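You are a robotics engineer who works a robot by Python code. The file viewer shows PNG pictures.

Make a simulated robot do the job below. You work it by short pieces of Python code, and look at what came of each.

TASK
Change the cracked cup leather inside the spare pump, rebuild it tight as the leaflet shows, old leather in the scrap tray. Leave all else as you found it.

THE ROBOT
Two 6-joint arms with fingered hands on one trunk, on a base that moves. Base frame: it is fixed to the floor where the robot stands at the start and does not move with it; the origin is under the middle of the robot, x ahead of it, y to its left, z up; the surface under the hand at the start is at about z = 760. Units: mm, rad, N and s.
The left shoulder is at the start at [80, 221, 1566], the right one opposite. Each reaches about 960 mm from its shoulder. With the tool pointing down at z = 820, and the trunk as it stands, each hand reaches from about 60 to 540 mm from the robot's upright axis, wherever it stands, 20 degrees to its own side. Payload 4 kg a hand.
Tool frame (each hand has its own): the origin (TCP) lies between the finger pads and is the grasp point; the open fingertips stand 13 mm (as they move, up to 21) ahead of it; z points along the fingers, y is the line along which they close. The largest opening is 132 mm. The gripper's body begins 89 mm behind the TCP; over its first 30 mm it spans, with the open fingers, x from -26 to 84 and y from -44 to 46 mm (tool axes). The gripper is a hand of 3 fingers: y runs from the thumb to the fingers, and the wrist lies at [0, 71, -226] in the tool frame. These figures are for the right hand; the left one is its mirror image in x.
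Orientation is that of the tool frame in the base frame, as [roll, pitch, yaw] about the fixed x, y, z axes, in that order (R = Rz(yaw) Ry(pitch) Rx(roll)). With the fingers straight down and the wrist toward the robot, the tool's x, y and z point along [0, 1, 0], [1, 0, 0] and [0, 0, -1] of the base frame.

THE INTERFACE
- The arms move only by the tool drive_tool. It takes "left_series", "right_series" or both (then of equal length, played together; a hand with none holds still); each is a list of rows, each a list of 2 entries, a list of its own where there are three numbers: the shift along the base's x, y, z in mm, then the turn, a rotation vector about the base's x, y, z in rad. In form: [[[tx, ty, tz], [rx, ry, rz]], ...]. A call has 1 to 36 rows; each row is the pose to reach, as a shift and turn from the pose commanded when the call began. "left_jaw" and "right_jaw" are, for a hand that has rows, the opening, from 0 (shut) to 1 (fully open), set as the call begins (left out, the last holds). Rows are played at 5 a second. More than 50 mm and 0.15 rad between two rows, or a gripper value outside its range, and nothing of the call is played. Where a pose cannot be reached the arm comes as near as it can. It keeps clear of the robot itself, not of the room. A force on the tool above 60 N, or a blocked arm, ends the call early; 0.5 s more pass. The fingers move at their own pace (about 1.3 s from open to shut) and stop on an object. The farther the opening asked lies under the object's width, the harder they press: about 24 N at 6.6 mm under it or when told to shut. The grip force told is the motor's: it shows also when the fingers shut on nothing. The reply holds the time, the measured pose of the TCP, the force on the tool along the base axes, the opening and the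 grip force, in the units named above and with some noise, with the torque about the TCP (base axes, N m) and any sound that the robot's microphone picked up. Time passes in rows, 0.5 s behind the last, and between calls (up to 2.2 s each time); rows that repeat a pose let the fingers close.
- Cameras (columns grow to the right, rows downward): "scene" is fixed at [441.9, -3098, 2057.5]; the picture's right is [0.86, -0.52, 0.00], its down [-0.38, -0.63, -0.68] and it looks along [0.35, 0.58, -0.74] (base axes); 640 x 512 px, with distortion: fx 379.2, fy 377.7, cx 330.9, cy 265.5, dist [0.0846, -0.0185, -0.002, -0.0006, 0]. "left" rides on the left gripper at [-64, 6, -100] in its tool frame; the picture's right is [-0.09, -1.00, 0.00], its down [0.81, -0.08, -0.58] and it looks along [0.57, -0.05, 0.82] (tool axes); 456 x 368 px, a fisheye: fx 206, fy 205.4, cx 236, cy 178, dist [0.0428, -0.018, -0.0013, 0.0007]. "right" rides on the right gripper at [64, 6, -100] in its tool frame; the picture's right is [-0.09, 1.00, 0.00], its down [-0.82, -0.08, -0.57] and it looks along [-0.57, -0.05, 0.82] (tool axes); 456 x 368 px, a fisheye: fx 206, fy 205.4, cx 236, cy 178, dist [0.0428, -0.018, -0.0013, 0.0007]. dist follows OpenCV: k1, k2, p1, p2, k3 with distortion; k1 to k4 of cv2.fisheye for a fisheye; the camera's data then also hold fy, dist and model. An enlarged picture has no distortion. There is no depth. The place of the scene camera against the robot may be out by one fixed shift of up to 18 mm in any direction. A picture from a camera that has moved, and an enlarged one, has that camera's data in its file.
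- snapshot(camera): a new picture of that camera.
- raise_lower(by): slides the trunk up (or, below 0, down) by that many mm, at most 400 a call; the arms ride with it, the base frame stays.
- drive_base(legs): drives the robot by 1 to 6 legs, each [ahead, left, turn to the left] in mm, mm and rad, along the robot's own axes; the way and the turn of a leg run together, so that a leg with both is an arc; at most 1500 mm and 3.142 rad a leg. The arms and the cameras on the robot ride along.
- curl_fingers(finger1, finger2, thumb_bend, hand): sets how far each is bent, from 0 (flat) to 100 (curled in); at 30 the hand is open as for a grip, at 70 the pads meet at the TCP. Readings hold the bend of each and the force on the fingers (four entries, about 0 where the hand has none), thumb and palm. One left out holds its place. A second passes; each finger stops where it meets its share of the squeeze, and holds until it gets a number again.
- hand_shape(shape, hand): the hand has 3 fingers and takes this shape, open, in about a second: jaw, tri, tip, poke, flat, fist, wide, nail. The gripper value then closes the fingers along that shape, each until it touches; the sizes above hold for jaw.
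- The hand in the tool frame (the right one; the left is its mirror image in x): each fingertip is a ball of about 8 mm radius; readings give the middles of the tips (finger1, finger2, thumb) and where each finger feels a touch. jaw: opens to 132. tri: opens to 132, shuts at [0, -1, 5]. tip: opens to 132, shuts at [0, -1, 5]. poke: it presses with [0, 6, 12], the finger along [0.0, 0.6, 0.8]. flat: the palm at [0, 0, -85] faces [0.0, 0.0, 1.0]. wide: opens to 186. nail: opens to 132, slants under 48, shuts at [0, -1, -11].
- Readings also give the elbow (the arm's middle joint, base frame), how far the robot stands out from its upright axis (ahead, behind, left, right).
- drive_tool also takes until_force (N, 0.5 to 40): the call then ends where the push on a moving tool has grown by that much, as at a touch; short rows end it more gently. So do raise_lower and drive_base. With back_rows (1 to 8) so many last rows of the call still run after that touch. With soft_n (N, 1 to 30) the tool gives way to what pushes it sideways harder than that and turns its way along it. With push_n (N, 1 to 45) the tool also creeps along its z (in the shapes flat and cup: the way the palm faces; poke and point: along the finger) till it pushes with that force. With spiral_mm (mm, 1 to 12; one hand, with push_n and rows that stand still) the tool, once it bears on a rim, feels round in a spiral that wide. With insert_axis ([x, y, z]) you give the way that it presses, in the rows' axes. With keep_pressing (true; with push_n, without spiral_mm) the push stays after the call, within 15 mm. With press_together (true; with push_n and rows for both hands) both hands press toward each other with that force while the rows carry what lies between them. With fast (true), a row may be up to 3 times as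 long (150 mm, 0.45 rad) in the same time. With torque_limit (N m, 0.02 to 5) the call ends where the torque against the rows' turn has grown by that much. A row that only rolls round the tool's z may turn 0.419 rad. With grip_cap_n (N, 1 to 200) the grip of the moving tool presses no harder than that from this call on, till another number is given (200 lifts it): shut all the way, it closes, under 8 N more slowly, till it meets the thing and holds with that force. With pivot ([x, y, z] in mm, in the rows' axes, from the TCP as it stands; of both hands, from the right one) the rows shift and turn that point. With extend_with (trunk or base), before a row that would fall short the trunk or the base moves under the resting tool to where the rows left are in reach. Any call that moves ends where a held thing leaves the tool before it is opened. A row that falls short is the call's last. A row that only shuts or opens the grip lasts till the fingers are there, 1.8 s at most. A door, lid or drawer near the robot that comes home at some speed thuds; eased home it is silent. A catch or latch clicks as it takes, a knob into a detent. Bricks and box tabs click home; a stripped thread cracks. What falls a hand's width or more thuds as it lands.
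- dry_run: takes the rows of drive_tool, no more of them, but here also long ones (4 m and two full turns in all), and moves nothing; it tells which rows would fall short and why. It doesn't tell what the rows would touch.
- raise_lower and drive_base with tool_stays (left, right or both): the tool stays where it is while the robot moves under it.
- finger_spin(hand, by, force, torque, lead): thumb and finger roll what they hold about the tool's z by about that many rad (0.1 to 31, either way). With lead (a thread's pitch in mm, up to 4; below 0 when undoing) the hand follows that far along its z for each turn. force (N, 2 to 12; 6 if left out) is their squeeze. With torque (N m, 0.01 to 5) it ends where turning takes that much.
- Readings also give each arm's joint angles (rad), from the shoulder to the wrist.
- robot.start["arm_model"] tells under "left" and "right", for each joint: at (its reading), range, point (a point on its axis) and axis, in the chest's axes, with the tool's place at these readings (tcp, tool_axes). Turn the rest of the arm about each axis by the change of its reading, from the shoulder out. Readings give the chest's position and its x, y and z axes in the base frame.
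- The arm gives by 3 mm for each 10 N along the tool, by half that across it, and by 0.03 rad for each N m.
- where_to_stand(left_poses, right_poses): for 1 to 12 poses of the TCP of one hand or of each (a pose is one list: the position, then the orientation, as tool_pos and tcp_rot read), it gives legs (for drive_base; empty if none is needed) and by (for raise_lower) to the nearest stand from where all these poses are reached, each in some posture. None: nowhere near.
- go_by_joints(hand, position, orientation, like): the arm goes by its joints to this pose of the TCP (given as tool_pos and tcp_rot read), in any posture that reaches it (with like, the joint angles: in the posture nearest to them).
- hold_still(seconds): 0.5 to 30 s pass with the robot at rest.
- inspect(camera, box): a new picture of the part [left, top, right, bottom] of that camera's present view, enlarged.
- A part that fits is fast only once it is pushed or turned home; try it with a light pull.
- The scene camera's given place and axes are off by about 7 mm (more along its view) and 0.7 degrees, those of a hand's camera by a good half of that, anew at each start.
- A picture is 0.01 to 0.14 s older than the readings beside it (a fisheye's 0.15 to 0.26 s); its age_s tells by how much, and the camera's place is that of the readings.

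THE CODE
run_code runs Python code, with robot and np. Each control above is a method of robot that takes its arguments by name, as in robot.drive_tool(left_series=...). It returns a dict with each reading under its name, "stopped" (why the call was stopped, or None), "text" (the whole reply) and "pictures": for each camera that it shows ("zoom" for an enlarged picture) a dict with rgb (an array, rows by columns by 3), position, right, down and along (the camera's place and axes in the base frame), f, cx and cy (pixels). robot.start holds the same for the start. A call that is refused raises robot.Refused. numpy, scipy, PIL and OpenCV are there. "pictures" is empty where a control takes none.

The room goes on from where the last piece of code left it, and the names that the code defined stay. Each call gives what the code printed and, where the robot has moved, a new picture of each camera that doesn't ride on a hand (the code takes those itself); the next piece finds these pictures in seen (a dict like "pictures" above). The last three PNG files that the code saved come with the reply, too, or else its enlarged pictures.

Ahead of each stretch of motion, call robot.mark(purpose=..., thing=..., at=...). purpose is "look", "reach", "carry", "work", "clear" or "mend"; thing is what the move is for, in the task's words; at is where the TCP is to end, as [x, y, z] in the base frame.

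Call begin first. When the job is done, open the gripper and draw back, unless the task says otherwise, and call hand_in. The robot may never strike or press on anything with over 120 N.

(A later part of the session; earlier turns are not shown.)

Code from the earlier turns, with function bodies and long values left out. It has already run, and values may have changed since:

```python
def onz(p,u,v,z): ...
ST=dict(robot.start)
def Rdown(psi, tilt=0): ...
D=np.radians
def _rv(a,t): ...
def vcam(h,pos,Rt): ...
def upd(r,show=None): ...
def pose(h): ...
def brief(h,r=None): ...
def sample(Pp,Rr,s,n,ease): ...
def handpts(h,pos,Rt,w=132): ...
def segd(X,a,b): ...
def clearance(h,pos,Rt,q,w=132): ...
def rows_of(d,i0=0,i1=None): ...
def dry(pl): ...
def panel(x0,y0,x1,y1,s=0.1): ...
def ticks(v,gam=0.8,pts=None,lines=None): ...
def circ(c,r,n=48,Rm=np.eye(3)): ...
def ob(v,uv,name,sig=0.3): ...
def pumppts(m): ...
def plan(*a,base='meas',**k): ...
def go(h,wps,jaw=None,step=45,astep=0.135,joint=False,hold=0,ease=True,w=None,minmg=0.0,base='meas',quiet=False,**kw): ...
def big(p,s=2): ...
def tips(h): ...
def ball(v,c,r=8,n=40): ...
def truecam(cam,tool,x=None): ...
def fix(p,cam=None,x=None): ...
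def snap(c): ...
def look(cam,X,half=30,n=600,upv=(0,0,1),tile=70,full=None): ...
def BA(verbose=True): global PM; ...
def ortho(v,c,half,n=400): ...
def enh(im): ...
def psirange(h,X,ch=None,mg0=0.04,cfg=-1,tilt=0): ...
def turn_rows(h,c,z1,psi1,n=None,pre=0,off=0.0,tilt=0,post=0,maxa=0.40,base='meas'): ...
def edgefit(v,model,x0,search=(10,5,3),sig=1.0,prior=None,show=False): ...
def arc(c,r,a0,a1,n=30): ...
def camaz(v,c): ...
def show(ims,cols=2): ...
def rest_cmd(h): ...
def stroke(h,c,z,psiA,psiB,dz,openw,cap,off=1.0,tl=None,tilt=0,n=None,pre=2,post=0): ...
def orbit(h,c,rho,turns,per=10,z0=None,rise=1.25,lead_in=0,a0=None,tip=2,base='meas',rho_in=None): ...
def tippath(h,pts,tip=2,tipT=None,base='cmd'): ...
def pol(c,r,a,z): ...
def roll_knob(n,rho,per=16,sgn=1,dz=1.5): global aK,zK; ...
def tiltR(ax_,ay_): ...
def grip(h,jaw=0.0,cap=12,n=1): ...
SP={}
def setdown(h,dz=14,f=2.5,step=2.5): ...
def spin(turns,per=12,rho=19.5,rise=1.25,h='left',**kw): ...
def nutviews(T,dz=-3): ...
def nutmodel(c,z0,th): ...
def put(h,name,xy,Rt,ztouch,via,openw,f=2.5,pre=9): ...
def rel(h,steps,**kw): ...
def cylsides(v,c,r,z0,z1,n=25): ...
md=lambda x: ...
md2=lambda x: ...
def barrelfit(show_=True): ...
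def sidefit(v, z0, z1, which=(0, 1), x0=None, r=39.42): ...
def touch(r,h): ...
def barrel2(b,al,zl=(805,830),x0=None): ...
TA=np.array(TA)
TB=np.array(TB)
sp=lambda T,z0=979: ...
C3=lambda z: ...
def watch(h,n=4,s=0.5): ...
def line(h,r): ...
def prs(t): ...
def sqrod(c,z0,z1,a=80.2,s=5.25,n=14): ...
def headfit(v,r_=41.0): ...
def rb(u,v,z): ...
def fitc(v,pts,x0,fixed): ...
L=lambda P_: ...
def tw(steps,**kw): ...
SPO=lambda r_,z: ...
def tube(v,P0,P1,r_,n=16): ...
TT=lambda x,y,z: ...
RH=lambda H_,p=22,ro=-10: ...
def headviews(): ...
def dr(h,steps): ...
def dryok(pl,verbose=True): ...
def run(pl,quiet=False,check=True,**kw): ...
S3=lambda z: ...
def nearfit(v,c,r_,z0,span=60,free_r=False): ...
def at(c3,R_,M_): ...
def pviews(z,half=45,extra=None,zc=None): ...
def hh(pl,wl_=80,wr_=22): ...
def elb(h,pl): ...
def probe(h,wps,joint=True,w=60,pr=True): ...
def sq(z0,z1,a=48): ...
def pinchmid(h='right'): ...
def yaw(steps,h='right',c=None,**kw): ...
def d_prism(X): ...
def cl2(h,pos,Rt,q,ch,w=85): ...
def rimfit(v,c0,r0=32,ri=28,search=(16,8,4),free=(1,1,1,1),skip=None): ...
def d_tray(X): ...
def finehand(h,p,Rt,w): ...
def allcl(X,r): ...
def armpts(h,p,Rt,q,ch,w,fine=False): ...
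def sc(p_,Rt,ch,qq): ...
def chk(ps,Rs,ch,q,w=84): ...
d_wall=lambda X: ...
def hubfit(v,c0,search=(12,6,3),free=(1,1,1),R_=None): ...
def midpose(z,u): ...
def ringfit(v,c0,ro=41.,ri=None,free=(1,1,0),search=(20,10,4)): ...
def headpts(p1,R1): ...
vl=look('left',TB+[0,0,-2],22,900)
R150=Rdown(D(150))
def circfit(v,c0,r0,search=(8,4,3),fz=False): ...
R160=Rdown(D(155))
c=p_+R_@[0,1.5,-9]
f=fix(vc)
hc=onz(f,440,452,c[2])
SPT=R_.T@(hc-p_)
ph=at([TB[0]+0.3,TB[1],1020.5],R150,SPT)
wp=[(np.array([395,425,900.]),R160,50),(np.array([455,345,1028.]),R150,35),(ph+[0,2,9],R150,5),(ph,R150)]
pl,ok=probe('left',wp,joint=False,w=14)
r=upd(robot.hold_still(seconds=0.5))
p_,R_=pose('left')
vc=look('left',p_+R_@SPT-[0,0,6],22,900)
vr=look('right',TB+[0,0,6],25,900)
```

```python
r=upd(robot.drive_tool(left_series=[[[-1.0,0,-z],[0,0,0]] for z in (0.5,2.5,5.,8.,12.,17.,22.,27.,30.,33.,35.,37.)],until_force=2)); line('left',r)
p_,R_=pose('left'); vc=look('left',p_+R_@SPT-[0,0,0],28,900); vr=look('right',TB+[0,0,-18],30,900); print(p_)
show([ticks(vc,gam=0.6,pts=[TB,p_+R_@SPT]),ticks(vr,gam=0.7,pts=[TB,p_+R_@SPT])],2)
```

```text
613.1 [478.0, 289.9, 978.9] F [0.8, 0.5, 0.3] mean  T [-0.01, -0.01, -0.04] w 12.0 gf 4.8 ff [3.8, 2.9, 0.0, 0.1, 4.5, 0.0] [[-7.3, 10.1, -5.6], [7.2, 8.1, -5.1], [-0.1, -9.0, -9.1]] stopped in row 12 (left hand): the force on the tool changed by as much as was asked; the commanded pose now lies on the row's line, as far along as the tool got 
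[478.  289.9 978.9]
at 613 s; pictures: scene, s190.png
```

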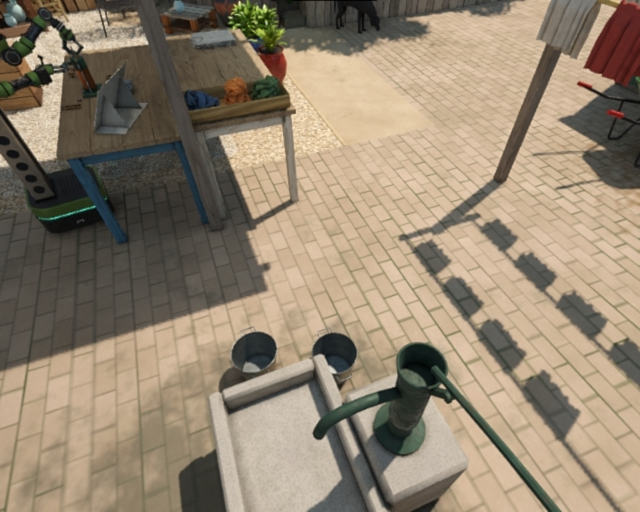

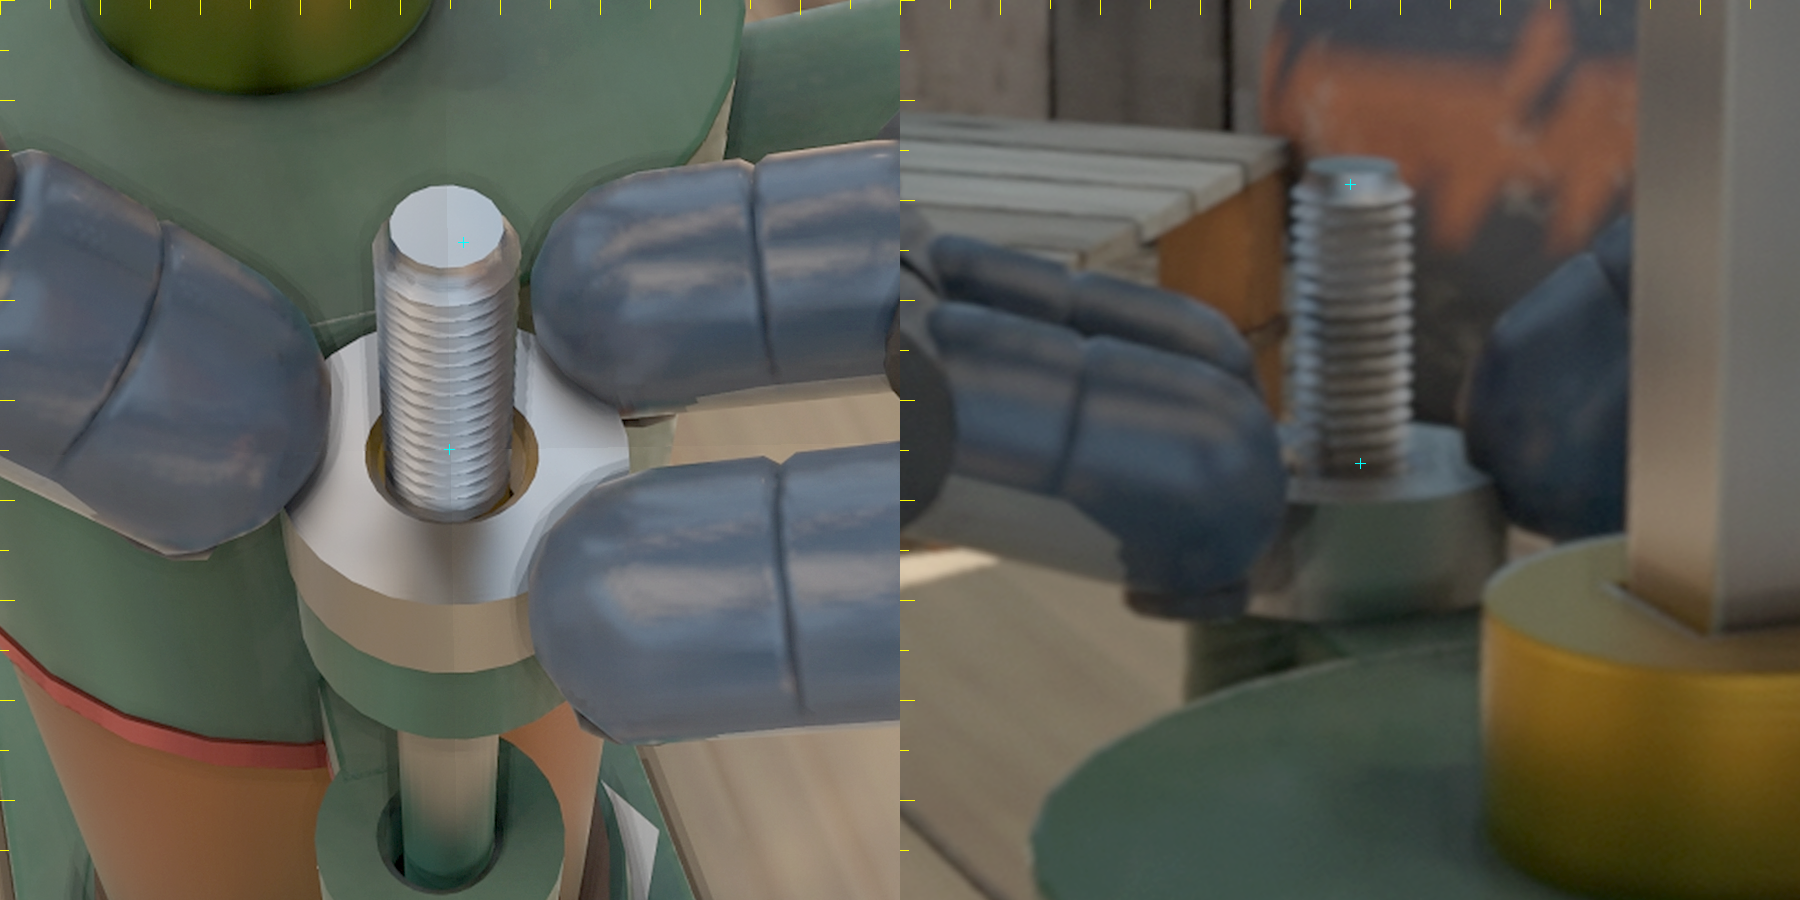

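```python
robot.mark(purpose='clear',thing='left spacer',at=[478,292,1025])
r=upd(robot.drive_tool(left_series=[[[0,0,0],[0,0,0]]],left_jaw=30/132,grip_cap_n=200)); line('left',r)
p_,R_=pose('left'); pnB=SP['left wing nut'][0]; R165=Rdown(D(165)); Rm55=Rdown(D(-55)); psA=SP['right spacer'][0]
wpL=[(p_+[0,0,42],R150,12),(np.array([478,380,1015.]),R150,50),(pnB+[0,0,60],R165)]
pll,ok=probe('left',wpL,joint=False,w=30)
wpR=[(np.array([372,105,930.]),Rdown(D(-50),D(0))@_rv(np.array([0,1.,0]),D(35)),40),(psA+[0,0,25],Rm55)]
print(wpR[0][1].round(2))
plr,ok=probe('right',wpR,joint=False,w=34); print(np.array(plr['right']['P']).round(0).tolist())
plr,ok=probe('right',wpR[1:],joint=True,w=34); print(np.array(plr['right']['P']).round(0).tolist())
```

```text
614.3 [478.0, 289.9, 979.1] F [-0.6, -0.1, 0.5] mean [-0.01, 0.09, 0.19] T [0.0, -0.02, -0.01] w 29.5 gf 0.1 ff [0.1, 0.1, 0.0, 0.0, 0.0, 0.1]   
  ok 9 {'pump': 25, 'rod': 36, 'rodA': 90, 'rodB': 4, 'knob': 68, 'head': 487, 'piston': 319, 'spout': 50, 'table': 61, 'leaflet': 378} 0.23
[[ 0.63  0.64  0.44]
 [ 0.53 -0.77  0.37]
 [ 0.57  0.   -0.82]]
  ok 12 {'pump': 28, 'rod': 63, 'rodA': 10, 'rodB': 115, 'knob': 356, 'head': 215, 'piston': 82, 'spout': 61, 'table': 24, 'leaflet': 224} 0.44
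[[353.0, 86.0, 993.0], [356.0, 89.0, 981.0], [360.0, 93.0, 970.0], [363.0, 96.0, 959.0], [366.0, 99.0, 948.0], [370.0, 103.0, 937.0], [371.0, 106.0, 918.0], [370.0, 110.0, 890.0], [368.0, 114.0, 862.0], [367.0, 118.0, 833.0], [365.0, 121.0, 810.0], [365.0, 122.0, 798.0]]
  ok 13 {'pump': 28, 'rod': 63, 'rodA': 10, 'rodB': 115, 'knob': 356, 'head': 215, 'piston': 82, 'spout': 63, 'table': 22, 'leaflet': 224} 0.5
[[352.0, 92.0, 983.0], [354.0, 106.0, 954.0], [355.0, 117.0, 927.0], [356.0, 125.0, 902.0], [356.0, 131.0, 878.0], [357.0, 135.0, 857.0], [358.0, 136.0, 839.0], [358.0, 136.0, 824.0], [360.0, 134.0, 813.0], [361.0, 131.0, 804.0], [363.0, 127.0, 800.0], [364.0, 124.0, 798.0], [365.0, 122.0, 798.0]]
at 614 s; pictures: scene
```

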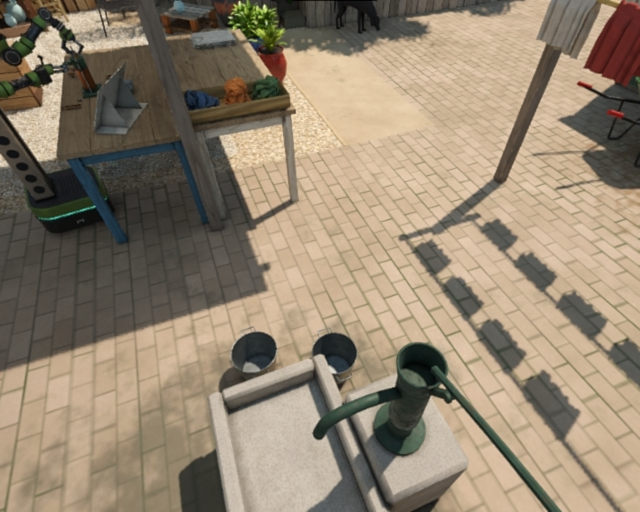

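```python
robot.mark(purpose='reach',thing='right spacer',at=[float(psA[0]),float(psA[1]),759])
r=upd(robot.hand_shape(shape='nail',hand='right'))
wpR=[(np.array([370,104,925.]),wpR[0][1],40),(psA+[0,0,10],Rm55)]
plb=plan(left=wpL,right=wpR,w=34,hold=1); print(min(hh(plb,30,60)))
r=run(plb,right_jaw=33/132)
c=np.array([363.2,124.3,768]); vc=look('right',c,25,900)
show([ticks(vc,lines=[circ(c,11),circ(c,5.4)])],1); print(ST['right_fingertips'])
```

```text
left rows 13 min margin 0.23@3 max dq 0.08 q [ 0.68  0.09  0.    1.62  0.57 -1.29  2.16] {'pump': 20, 'rod': 31, 'rodB': 6, 'spout': 47}
right rows 13 min margin 0.45@3 max dq 0.22 q [-0.72  0.17  0.    1.37  0.7  -1.48  1.63] {'pump': 28, 'rodA': 10, 'table': 10}
194
left t 618.2 pos [464.4 457.8 833.6] rpy [ 180.    -0.1 -105. ] F [1.0, 0.1, 0.0] T [0.02, 0.02, 0.0] w 29.5 gf 0.0 ff [0.0, 0.1, 0.0, 0.0, 0.0, 0.1] | stopped: None
   ["left joints allow a turn about the tool's z of: [1.222, -0.698]", "right joints allow a turn about the tool's z of: [1.222, -1.047]", 'stops so far: 2, the hardest at 91 N']
right t 618.2 pos [362.9 123.7 784.2] rpy [179.9   0.   35. ] F [-0.3, -0.3, 0.1] T [-0.04, -0.01, 0.01] w 33.7 gf 0.0 ff [0.0, 0.0, 0.1, 0.1, 0.0, 0.0] | stopped: None
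   ["left joints allow a turn about the tool's z of: [1.222, -0.698]", "right joints allow a turn about the tool's z of: [1.222, -1.047]", 'stops so far: 2, the hardest at 91 N']
[[11.8, 25.4, -10.8], [-13.0, 24.9, -11.4], [0.2, -25.9, -12.2]]
at 618 s; pictures: scene, s191.png
```

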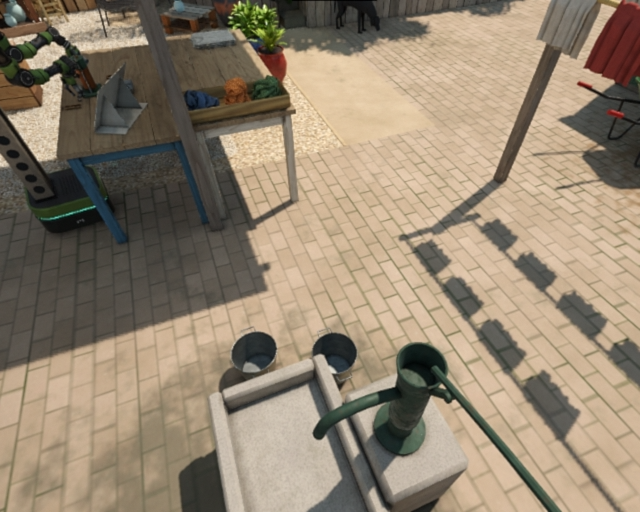

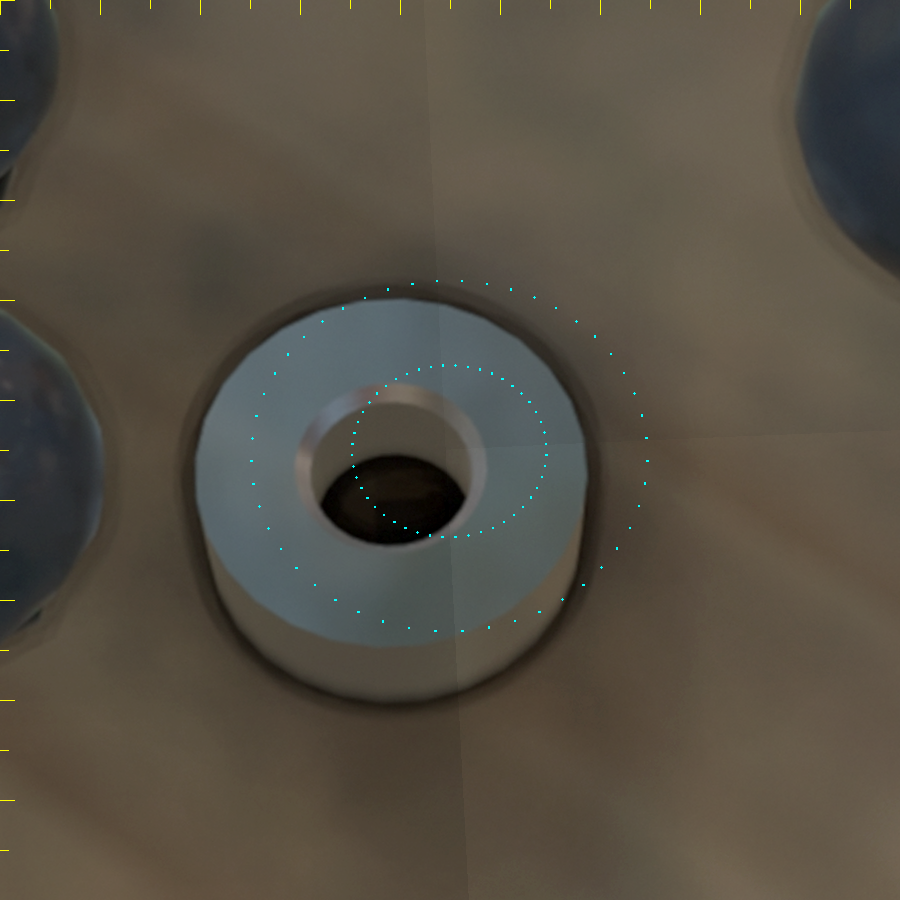

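```python
f=fix(vc); c0=(onz(f,391,298,768)+onz(f,391,647,768))/2; xs,e=circfit(vc,c0,11.); print(xs,e)
xz,e=circfit(vc,c0,11.02,fz=True); print(xz,e)
p_,R_=pose('right'); cc=(xs[:3]+xz[:3])/2; d=cc-1.2*R_[:,1]-p_; print(d)
r=upd(robot.drive_tool(right_series=[[[d[0]*u,d[1]*u,-float(z)],[0,0,0]] for u,z in ((0.6,3),(1,8),(1,13),(1,17),(1,20),(1,22.5),(1,25),(1,27),(1,29))],until_force=3)); line('right',r)
vc=look('right',cc,28,900); x2,e=circfit(vc,cc,11.02,search=(20,8,3),fz=True); p_,R_=pose('right'); print(x2,e,R_.T@(x2[:3]-p_))
show([ticks(vc,lines=[circ(x2[:3],11)])],1)
```

```text
[365.57 121.83 768.    10.82] 0.19432452740743011
[364.57 121.26 765.78  11.02] 0.19432376765594594
[  1.48  -1.17 -17.31]
620.6 [367.2, 121.4, 759.1] F [0.6, 0.2, 0.0] mean  T [0.03, 0.01, -0.01] w 33.6 gf 0.3 ff [0.1, 0.0, 0.0, 0.0, 0.3, 0.0]  stopped in row 9 (right hand): the force on the tool changed by as much as was asked; the commanded pose now lies on the row's line, as far along as the tool got 
[364.47 119.81 765.58  11.02] 0.7999094082563212 [-3.15 -0.27 -6.48]
at 621 s; pictures: scene, s192.png
```

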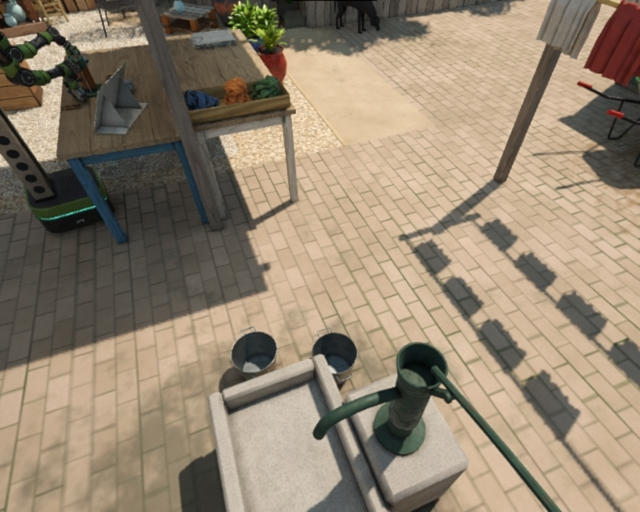

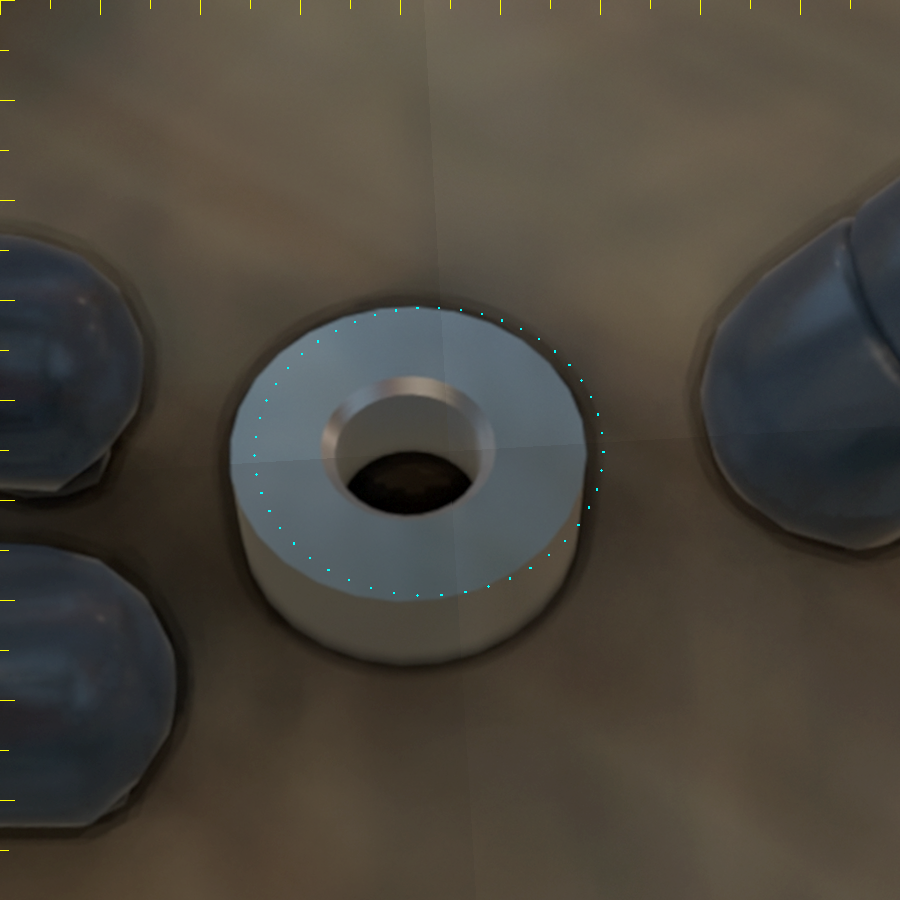

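```python
f=fix(vc); c0=(onz(f,408,307,768)+onz(f,408,600,768))/2; o=R_.T@(c0-p_); print(o)
d=R_@np.array([o[0],o[1]-1.0,0]); d[2]=0
r=upd(robot.drive_tool(right_series=[[[float(d[0]),float(d[1]),0],[0,0,0]]]*7,right_jaw=0.0,grip_cap_n=5,push_n=3)); line('right',r); print(ST['right_fingertips'])
robot.mark(purpose='carry',thing='right spacer',at=[457,177,978])
r=upd(robot.drive_tool(right_series=[[[0,0,z],[0,0,0]] for z in (8.,16.,24.,24.,24.)])); line('right',r)
p_,R_=pose('right'); c=p_+R_@[0,1.0,-9]; vc=look('right',c,30,900)
show([ticks(vc,gam=0.6,lines=[circ(c,11)])],1)
```

```text
[-1.59  1.25 -8.9 ]
622.4 [364.7, 120.3, 759.4] F [-0.7, -0.2, 3.6] mean [-0.1, 0.21, 1.5] T [-0.02, -0.03, -0.01] w 13.6 gf 3.9 ff [2.1, 2.5, 0.0, 0.1, 4.4, 0.1] [[7.2, 9.6, -6.0], [-7.1, 10.5, -5.9], [0.3, -8.5, -8.9]]  
[[11.7, 14.0, -11.6], [-12.0, 15.0, -10.4], [-0.1, -15.7, -11.6]]
623.4 [363.5, 120.8, 780.9] F [-0.7, -0.8, -0.1] mean [-0.42, 0.0, 0.21] T [-0.01, 0.01, 0.01] w 12.8 gf 5.3 ff [2.2, 2.5, 0.0, 0.0, 3.8, 0.0] [[6.9, 8.3, -5.6], [-7.7, 10.0, -5.3], [0.0, -8.0, -10.0]]
at 623 s; pictures: scene, s193.png
```

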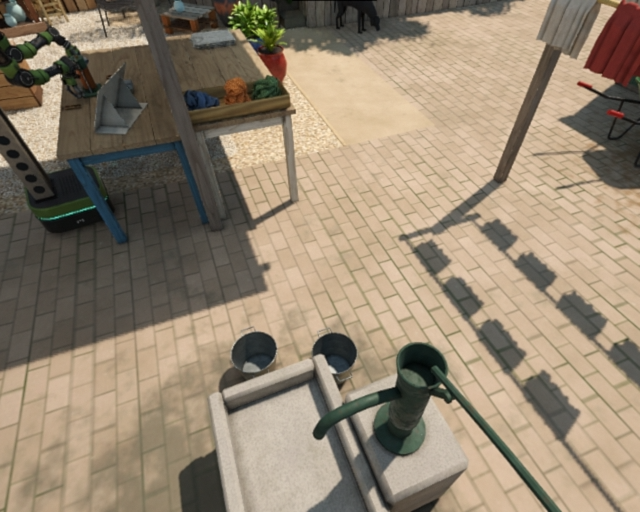

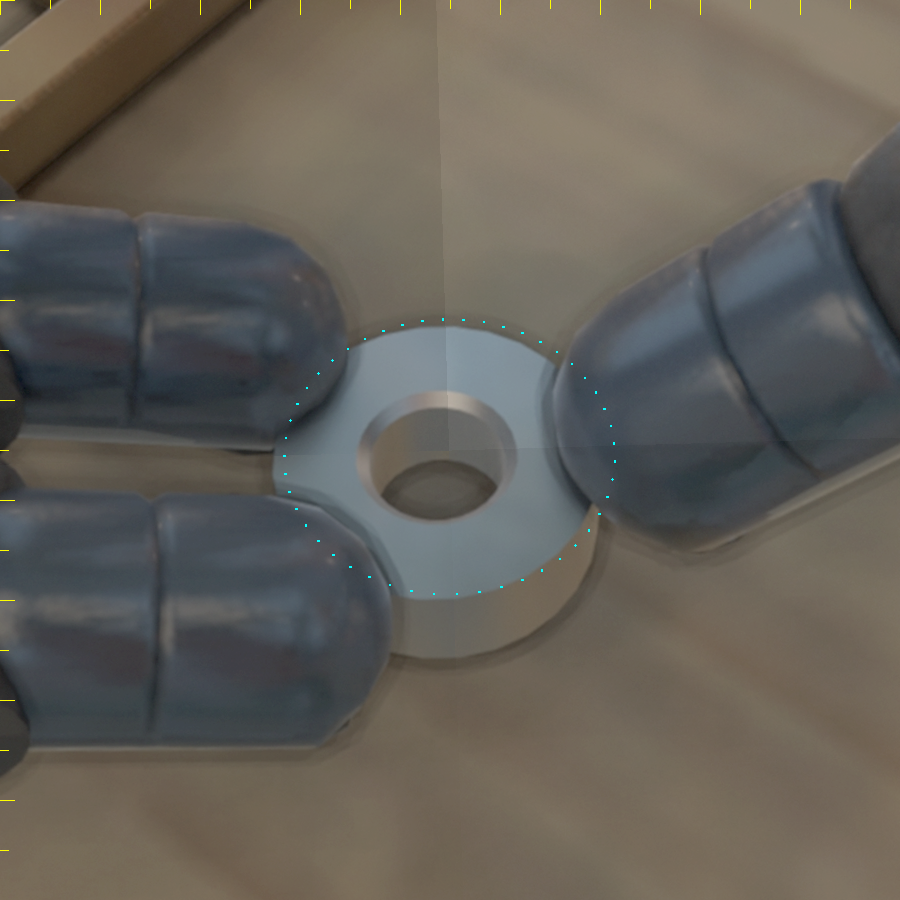

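```python
f=fix(vc); hc=onz(f,437,456,c[2]); SPR=R_.T@(hc-p_); print(SPR)
Rm48=Rdown(D(-48)); ph=at([TA[0],TA[1],1020.5],Rm48,SPR); print(ph)
wp=[(np.array([362,116,880.]),Rm55,40),(np.array([400,130,1012.]),Rm48,35),(ph+[-6,-5,7],Rm48,4),(ph,Rm48)]
pl,ok=probe('right',wp,joint=False,w=14); assert ok
r=go('right',wp,step=32,hold=2); line('right',r)
p_,R_=pose('right'); vc=look('right',p_+R_@SPR-[0,0,6],22,900); vl=look('left',TA+[0,0,6],40,900)
show([ticks(vc,gam=0.6,pts=[TA,p_+R_@SPR]),ticks(vl,gam=0.7,pts=[TA])],2); print(p_)
```

```text
[ 0.39  1.9  -9.  ]
[ 455.38  177.82 1011.5 ]
  ok 9 {'pump': 29, 'rod': 26, 'rodA': -2, 'rodB': 84, 'knob': 363, 'head': 221, 'piston': 92, 'spout': 56, 'table': 29, 'leaflet': 231} 0.0
right rows 13 min margin -0.00@7 max dq 0.10 q [-0.69  0.55  0.    1.48  0.76 -1.94  1.84] {'pump': 29, 'rod': 26, 'rodA': -2, 'spout': 56, 'table': 24}
Traceback (most recent call last):
  File "code276", line 6, in <module>
    r=go('right',wp,step=32,hold=2); line('right',r)
  File "code17", line 7, in go
    assert pl[h]['mg']>minmg and pl[h]['dq']<0.6,'reach'
           ^^^^^^^^^^^^^^^^^^^^^^^^^^^^^^^^^^^^^
AssertionError: reach
at 623 s; pictures: scene
```

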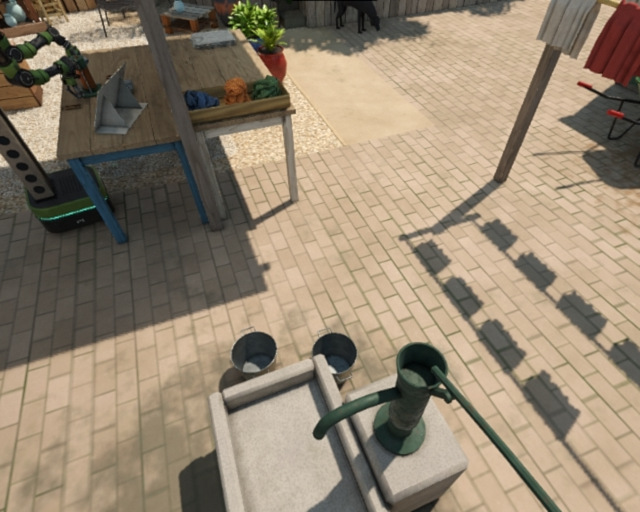

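```python
RmA=Rdown(D(-57)); ph=at([TA[0],TA[1],1020.5],RmA,SPR); print(ph)
wp=[(np.array([362,116,880.]),Rm55,40),(np.array([402,132,1010.]),Rdown(D(-62)),35),(ph+[-6,-5,7],RmA,4),(ph,RmA)]
pl,ok=probe('right',wp,joint=False,w=14); assert ok
r=go('right',wp,step=32,hold=2); line('right',r)
p_,R_=pose('right'); vc=look('right',p_+R_@SPR-[0,0,6],22,900); vl=look('left',TA+[0,0,6],40,900)
show([ticks(vc,gam=0.6,pts=[TA,p_+R_@SPR]),ticks(vl,gam=0.7,pts=[TA])],2); print(p_)
```

```text
[ 455.58  178.05 1011.5 ]
  ok 8 {'pump': 27, 'rod': 20, 'rodA': -2, 'rodB': 79, 'knob': 364, 'head': 222, 'piston': 93, 'spout': 56, 'table': 32, 'leaflet': 232} 0.11
right rows 13 min margin 0.11@8 max dq 0.10 q [-0.69  0.52  0.    1.52  0.73 -1.86  1.96] {'pump': 28, 'rod': 20, 'rodA': -2, 'spout': 56, 'table': 24}
right t 626.1 pos [ 457.1  177.6 1011.3] rpy [-180.     0.3   32.9] F [-0.2, -0.5, -0.4] T [-0.01, 0.0, 0.02] w 12.0 gf 4.7 ff [1.7, 2.9, 0.0, 0.1, 3.5, 0.1] | stopped: None
   ["right joints allow a turn about the tool's z of: [1.047, -0.175]", 'stops so far: 2, the hardest at 91 N']
626.1 [457.1, 177.6, 1011.3] F [-0.2, -0.5, -0.4] mean [0.68, 0.32, -0.35] T [-0.01, 0.0, 0.02] w 12.0 gf 4.7 ff [1.7, 2.9, 0.0, 0.1, 3.5, 0.1] [[5.8, 8.4, -4.3], [-6.9, 9.6, -4.2], [0.4, -9.1, -8.4]]  
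[ 457.1  177.6 1011.3]
at 626 s; pictures: scene, s194.png
```

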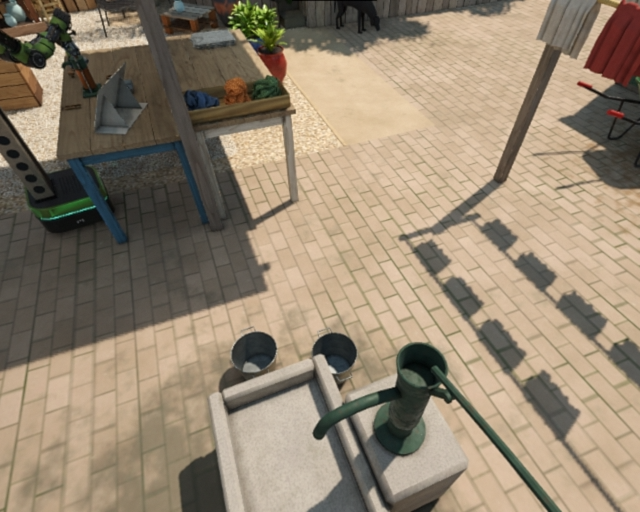

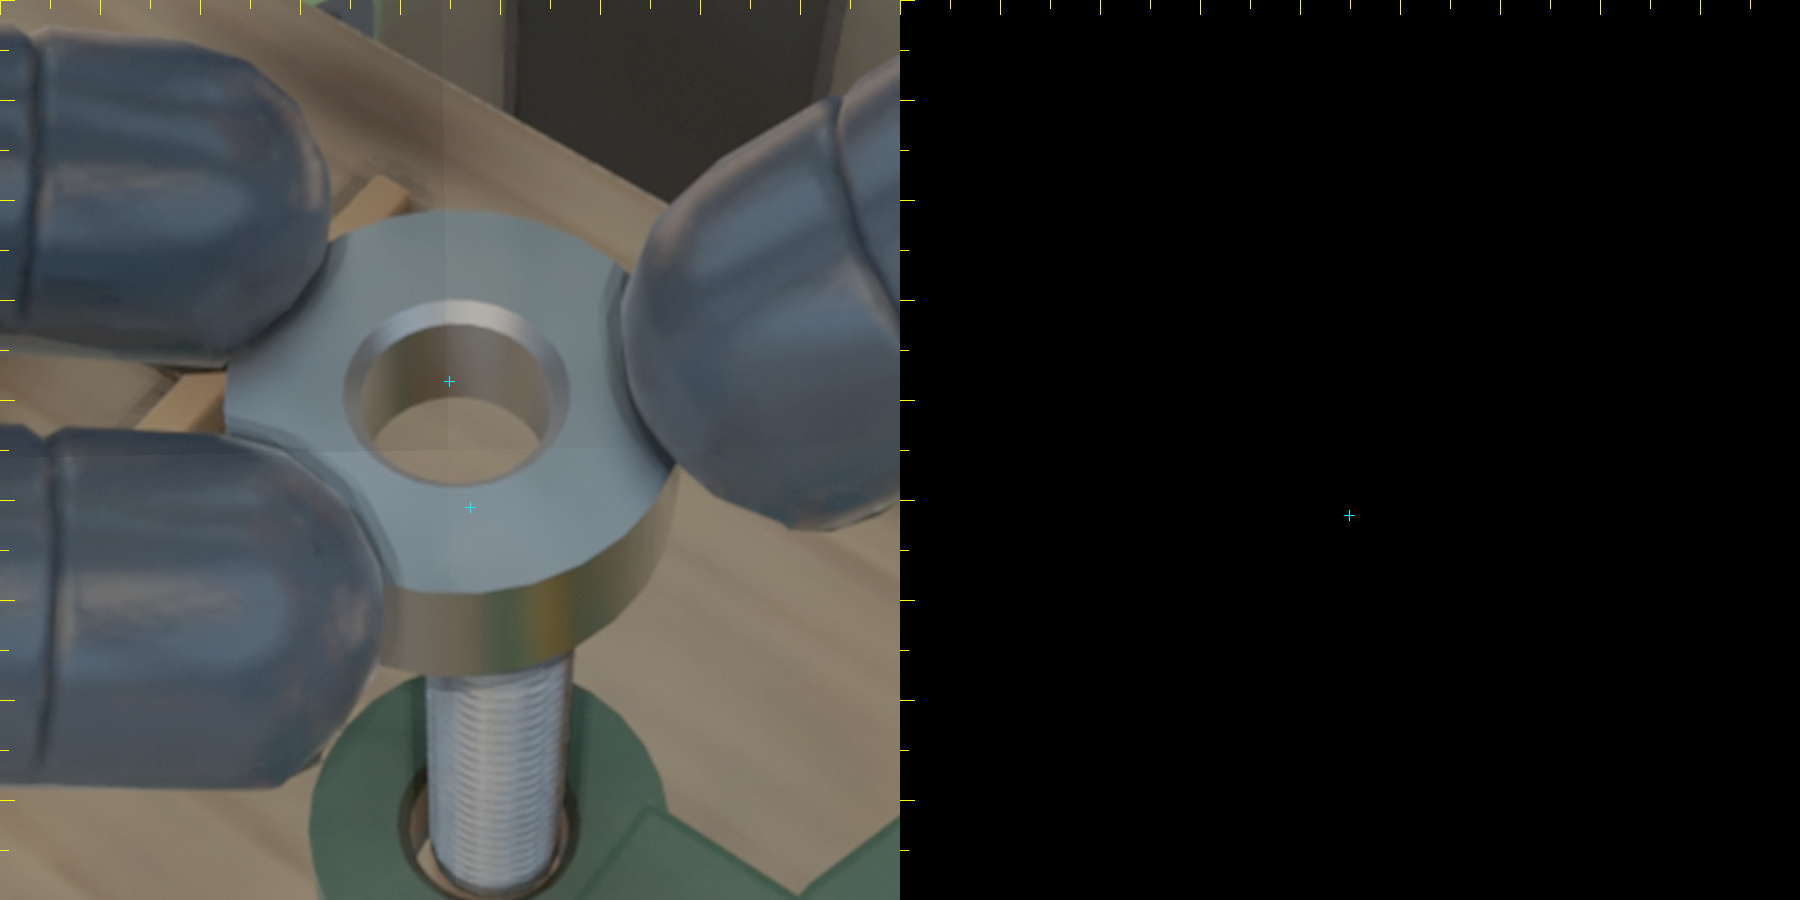

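```python
print(pose('right'), pose('left'))
print(SPR)
```

```text
(array([ 457.1,  177.6, 1011.3]), array([[ 0.84,  0.54, -0.  ],
       [ 0.54, -0.84, -0.  ],
       [-0.  , -0.  , -1.  ]])) (array([464.6, 457.8, 832.2]), array([[-0.26, -0.97, -0.  ],
       [-0.97,  0.26, -0.  ],
       [ 0.  ,  0.  , -1.  ]]))
[ 0.39  1.9  -9.  ]
at 626 s; pictures: none, as the robot has not moved
```

```python
p,Rt=pose('right'); Xs=p+Rt@SPR; print(Xs)
vc=look('right',np.array([457.5,177,1005]),half=32,n=900)
show([ticks(vc,gam=0.7,pts=[TA,Xs,[TA[0],TA[1],979]])],1)
print(fix(vc)['position'])
```

```text
[ 458.5   176.24 1020.29]
[ 516.37  205.45 1116.55]
at 626 s; pictures: s195.png
```

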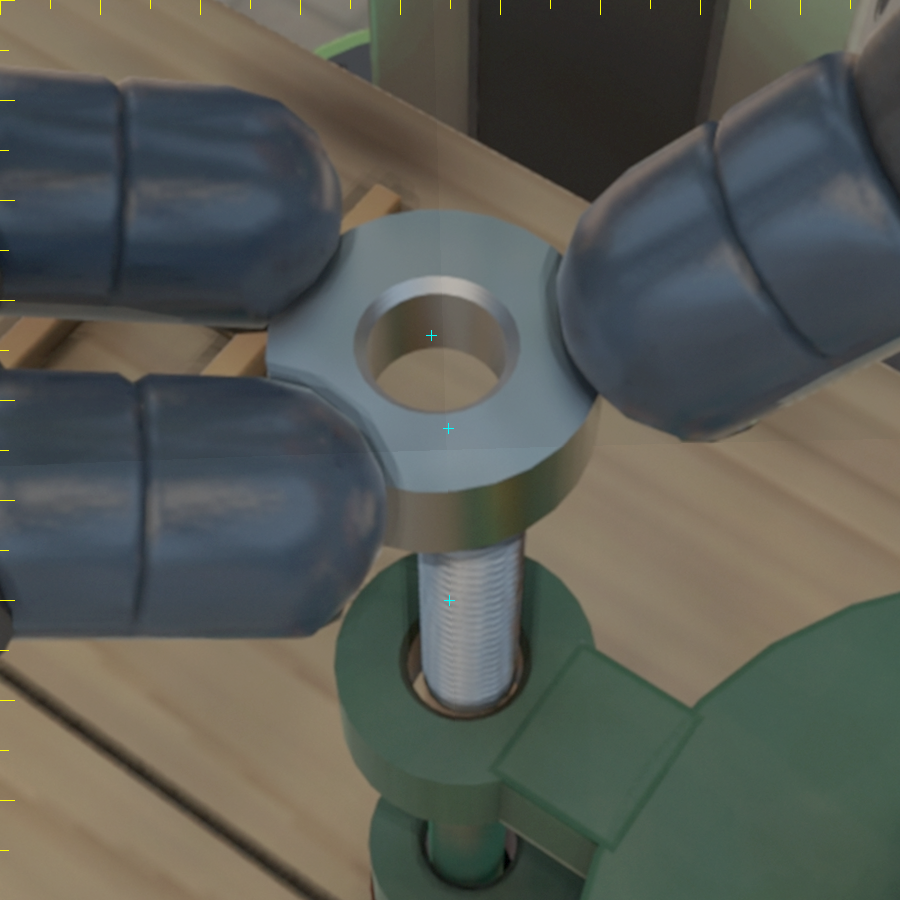

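```python
f=fix(vc)
print('spacer',onz(f,437,343,1020.3),'ear',onz(f,465,660,979))
# ear outer ring: left edge x=335 y=650, right ~ 594 ; near edge (470,785)
for nm,pp,z in (('earL',(335,655),979),('earR',(594,648),979),('earN',(465,785),979),('holeL',(401,660),979),('holeR',(530,660),979),('holeN',(467,719),979),('spL',(267,355),1020.3),('spFar',(435,209),1020.3),('spN',(440,492),1020.3),('sphL',(354,345),1020.3),('sphR',(519,345),1020.3),('sphF',(437,275),1020.3),('sphN',(437,413),1020.3)):
    print(nm,onz(f,*pp,z))
```

```text
spacer [ 458.83  176.79 1020.3 ] ear [461.3  180.14 979.  ]
earL [465.5  170.29 979.  ]
earR [455.76 189.27 979.  ]
earN [471.01 184.72 979.  ]
holeL [463.56 175.39 979.  ]
holeR [459.01 184.96 979.  ]
holeN [465.91 182.49 979.  ]
spL [ 464.27  167.47 1020.3 ]
spFar [ 449.25  172.02 1020.3 ]
spN [ 468.51  181.65 1020.3 ]
sphL [ 461.23  172.09 1020.3 ]
sphR [ 456.73  181.56 1020.3 ]
sphF [ 454.05  174.48 1020.3 ]
sphN [ 463.53  179.05 1020.3 ]
at 626 s; pictures: none, as the robot has not moved
```

```python
robot.mark(purpose='carry',thing='spacer',at=[459.7,180.8,979.0])
r=rel('right',[[2.6,3.3,-1.5],[2.6,3.3,-1.5],[2.6,3.3,-1.5]])
p,Rt=pose('right'); Xs=p+Rt@SPR; print(Xs)
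vc=look('right',np.array([461,180,1003]),half=32,n=900)
show([ticks(vc,gam=0.7,pts=[Xs,[461.3,180.1,979]])],1)
```

```text
right t 626.8 pos [ 459.1  180.5 1010.2] rpy [180.    0.2  32.9] F [-1.5, -0.7, 0.3] T [0.02, 0.03, 0.0] w 12.0 gf 5.2 ff [1.8, 2.8, 0.0, 0.0, 3.4, 0.1] | stopped: None
   ["right joints allow a turn about the tool's z of: [1.047, -0.175]", 'stops so far: 2, the hardest at 91 N']
   ['right_mean force: [0.44, 0.49, -0.39]']
[ 460.48  179.14 1019.2 ]
at 627 s; pictures: scene, s196.png
```

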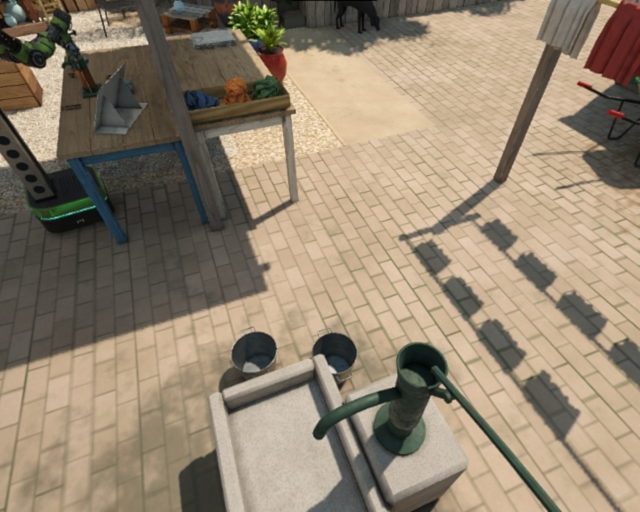

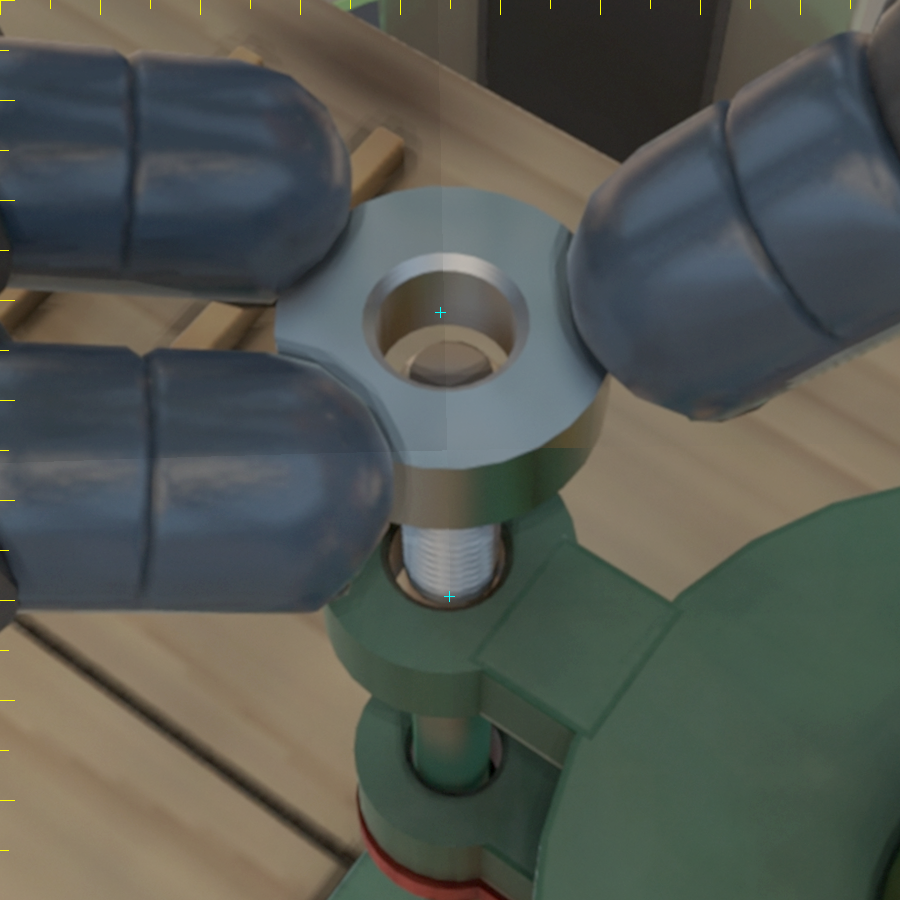

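```python
f=fix(vc)
print('spacer',onz(f,446,320,1019.2),'tip',onz(f,451,378,1006.8),'ear',onz(f,447,553,979))
vc2=look('right',np.array([461,180,1003]),half=32,n=900)
print(np.abs(vc2['rgb'].astype(int)-vc['rgb']).mean())
show([ticks(vc2,gam=0.7,pts=[Xs,[461.3,180.1,979]])],1)
```

```text
spacer [ 460.83  179.73 1019.2 ] tip [ 457.68  178.51 1006.8 ] ear [457.82 178.15 979.  ]
3.1895074074074072
at 627 s; pictures: s197.png
```

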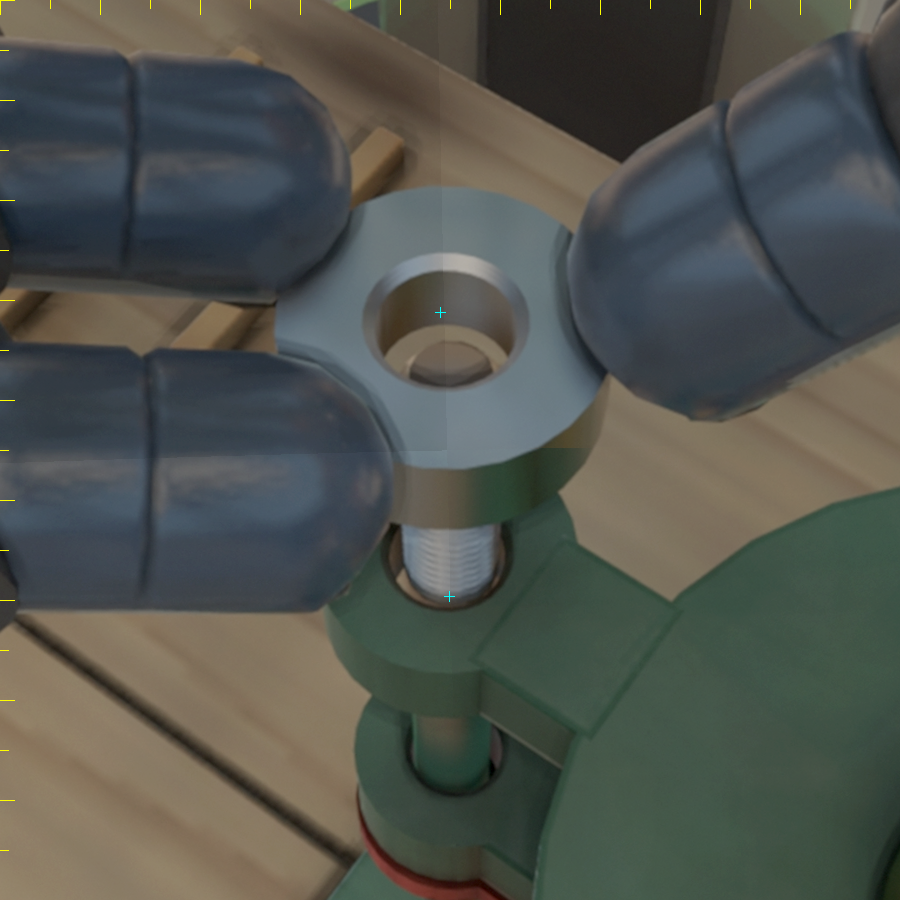

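```python
r=upd(robot.hold_still(seconds=0.5)); brief('right',r)
p,Rt=pose('right'); Xs=p+Rt@SPR; print(Xs)
vc=look('right',np.array([461,180,1003]),half=32,n=900)
show([ticks(vc,gam=0.7,pts=[Xs,[461.3,180.1,979]])],1)
```

```text
right t 627.3 pos [ 459.1  180.5 1010.3] rpy [-179.9    0.2   32.9] F [0.2, 0.4, 0.7] T [-0.01, 0.0, 0.0] w 12.0 gf 5.1 ff [1.8, 2.9, 0.0, 0.0, 3.3, 0.0] | stopped: None
   ['stops so far: 2, the hardest at 91 N']
[ 460.49  179.12 1019.29]
at 627 s; pictures: scene, s198.png
```

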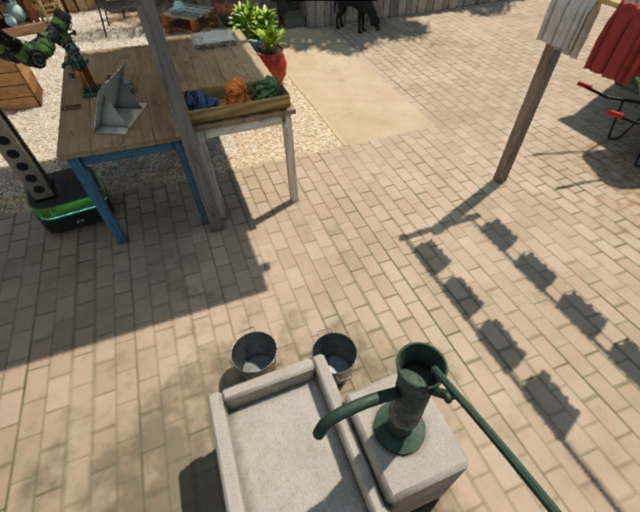

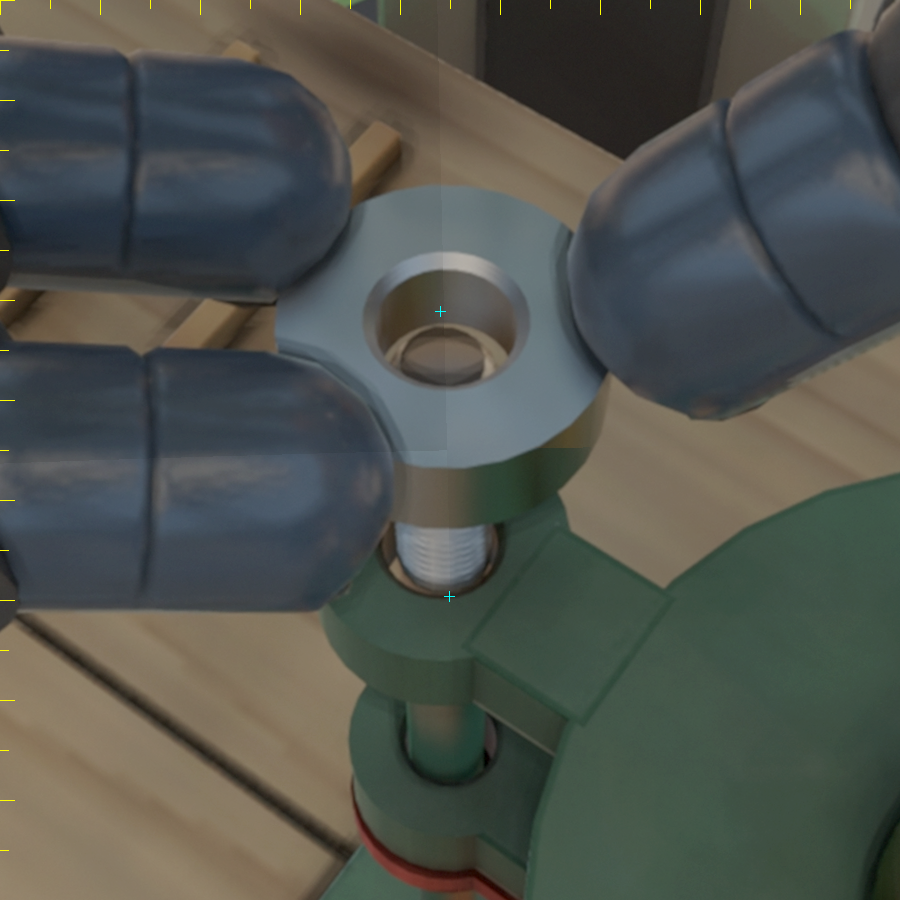

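```python
f=fix(vc)
s_=onz(f,446,320,1019.2); t_2=onz(f,443,365,1006.8); e_=onz(f,441,541,979); print(s_,t_2,e_)
d=(t_2-s_)[:2]; print(d)
r=rel('right',[[d[0]*0.9,d[1]*0.9,-1.0]]*4)
p,Rt=pose('right'); Xs=p+Rt@SPR; print(Xs)
vc=look('right',np.array([458,177.5,1003]),half=32,n=900)
show([ticks(vc,gam=0.7,pts=[Xs,[457.1,177.3,979]])],1)
```

```text
[ 460.86  179.7  1019.2 ] [ 456.99  177.53 1006.8 ] [457.05 177.25 979.  ]
[-3.87 -2.17]
right t 628.2 pos [ 456.2  179.6 1009. ] rpy [-179.9    0.2   32.9] F [0.1, -0.9, -0.5] T [-0.02, 0.03, 0.03] w 12.0 gf 4.8 ff [1.8, 2.9, 0.0, 0.0, 3.5, 0.0] | stopped: None
   ["right joints allow a turn about the tool's z of: [1.047, -0.175]", 'stops so far: 2, the hardest at 91 N']
   ['right_mean force: [-0.33, -0.1, -0.45]']
[ 457.59  178.22 1017.99]
at 628 s; pictures: scene, s199.png
```

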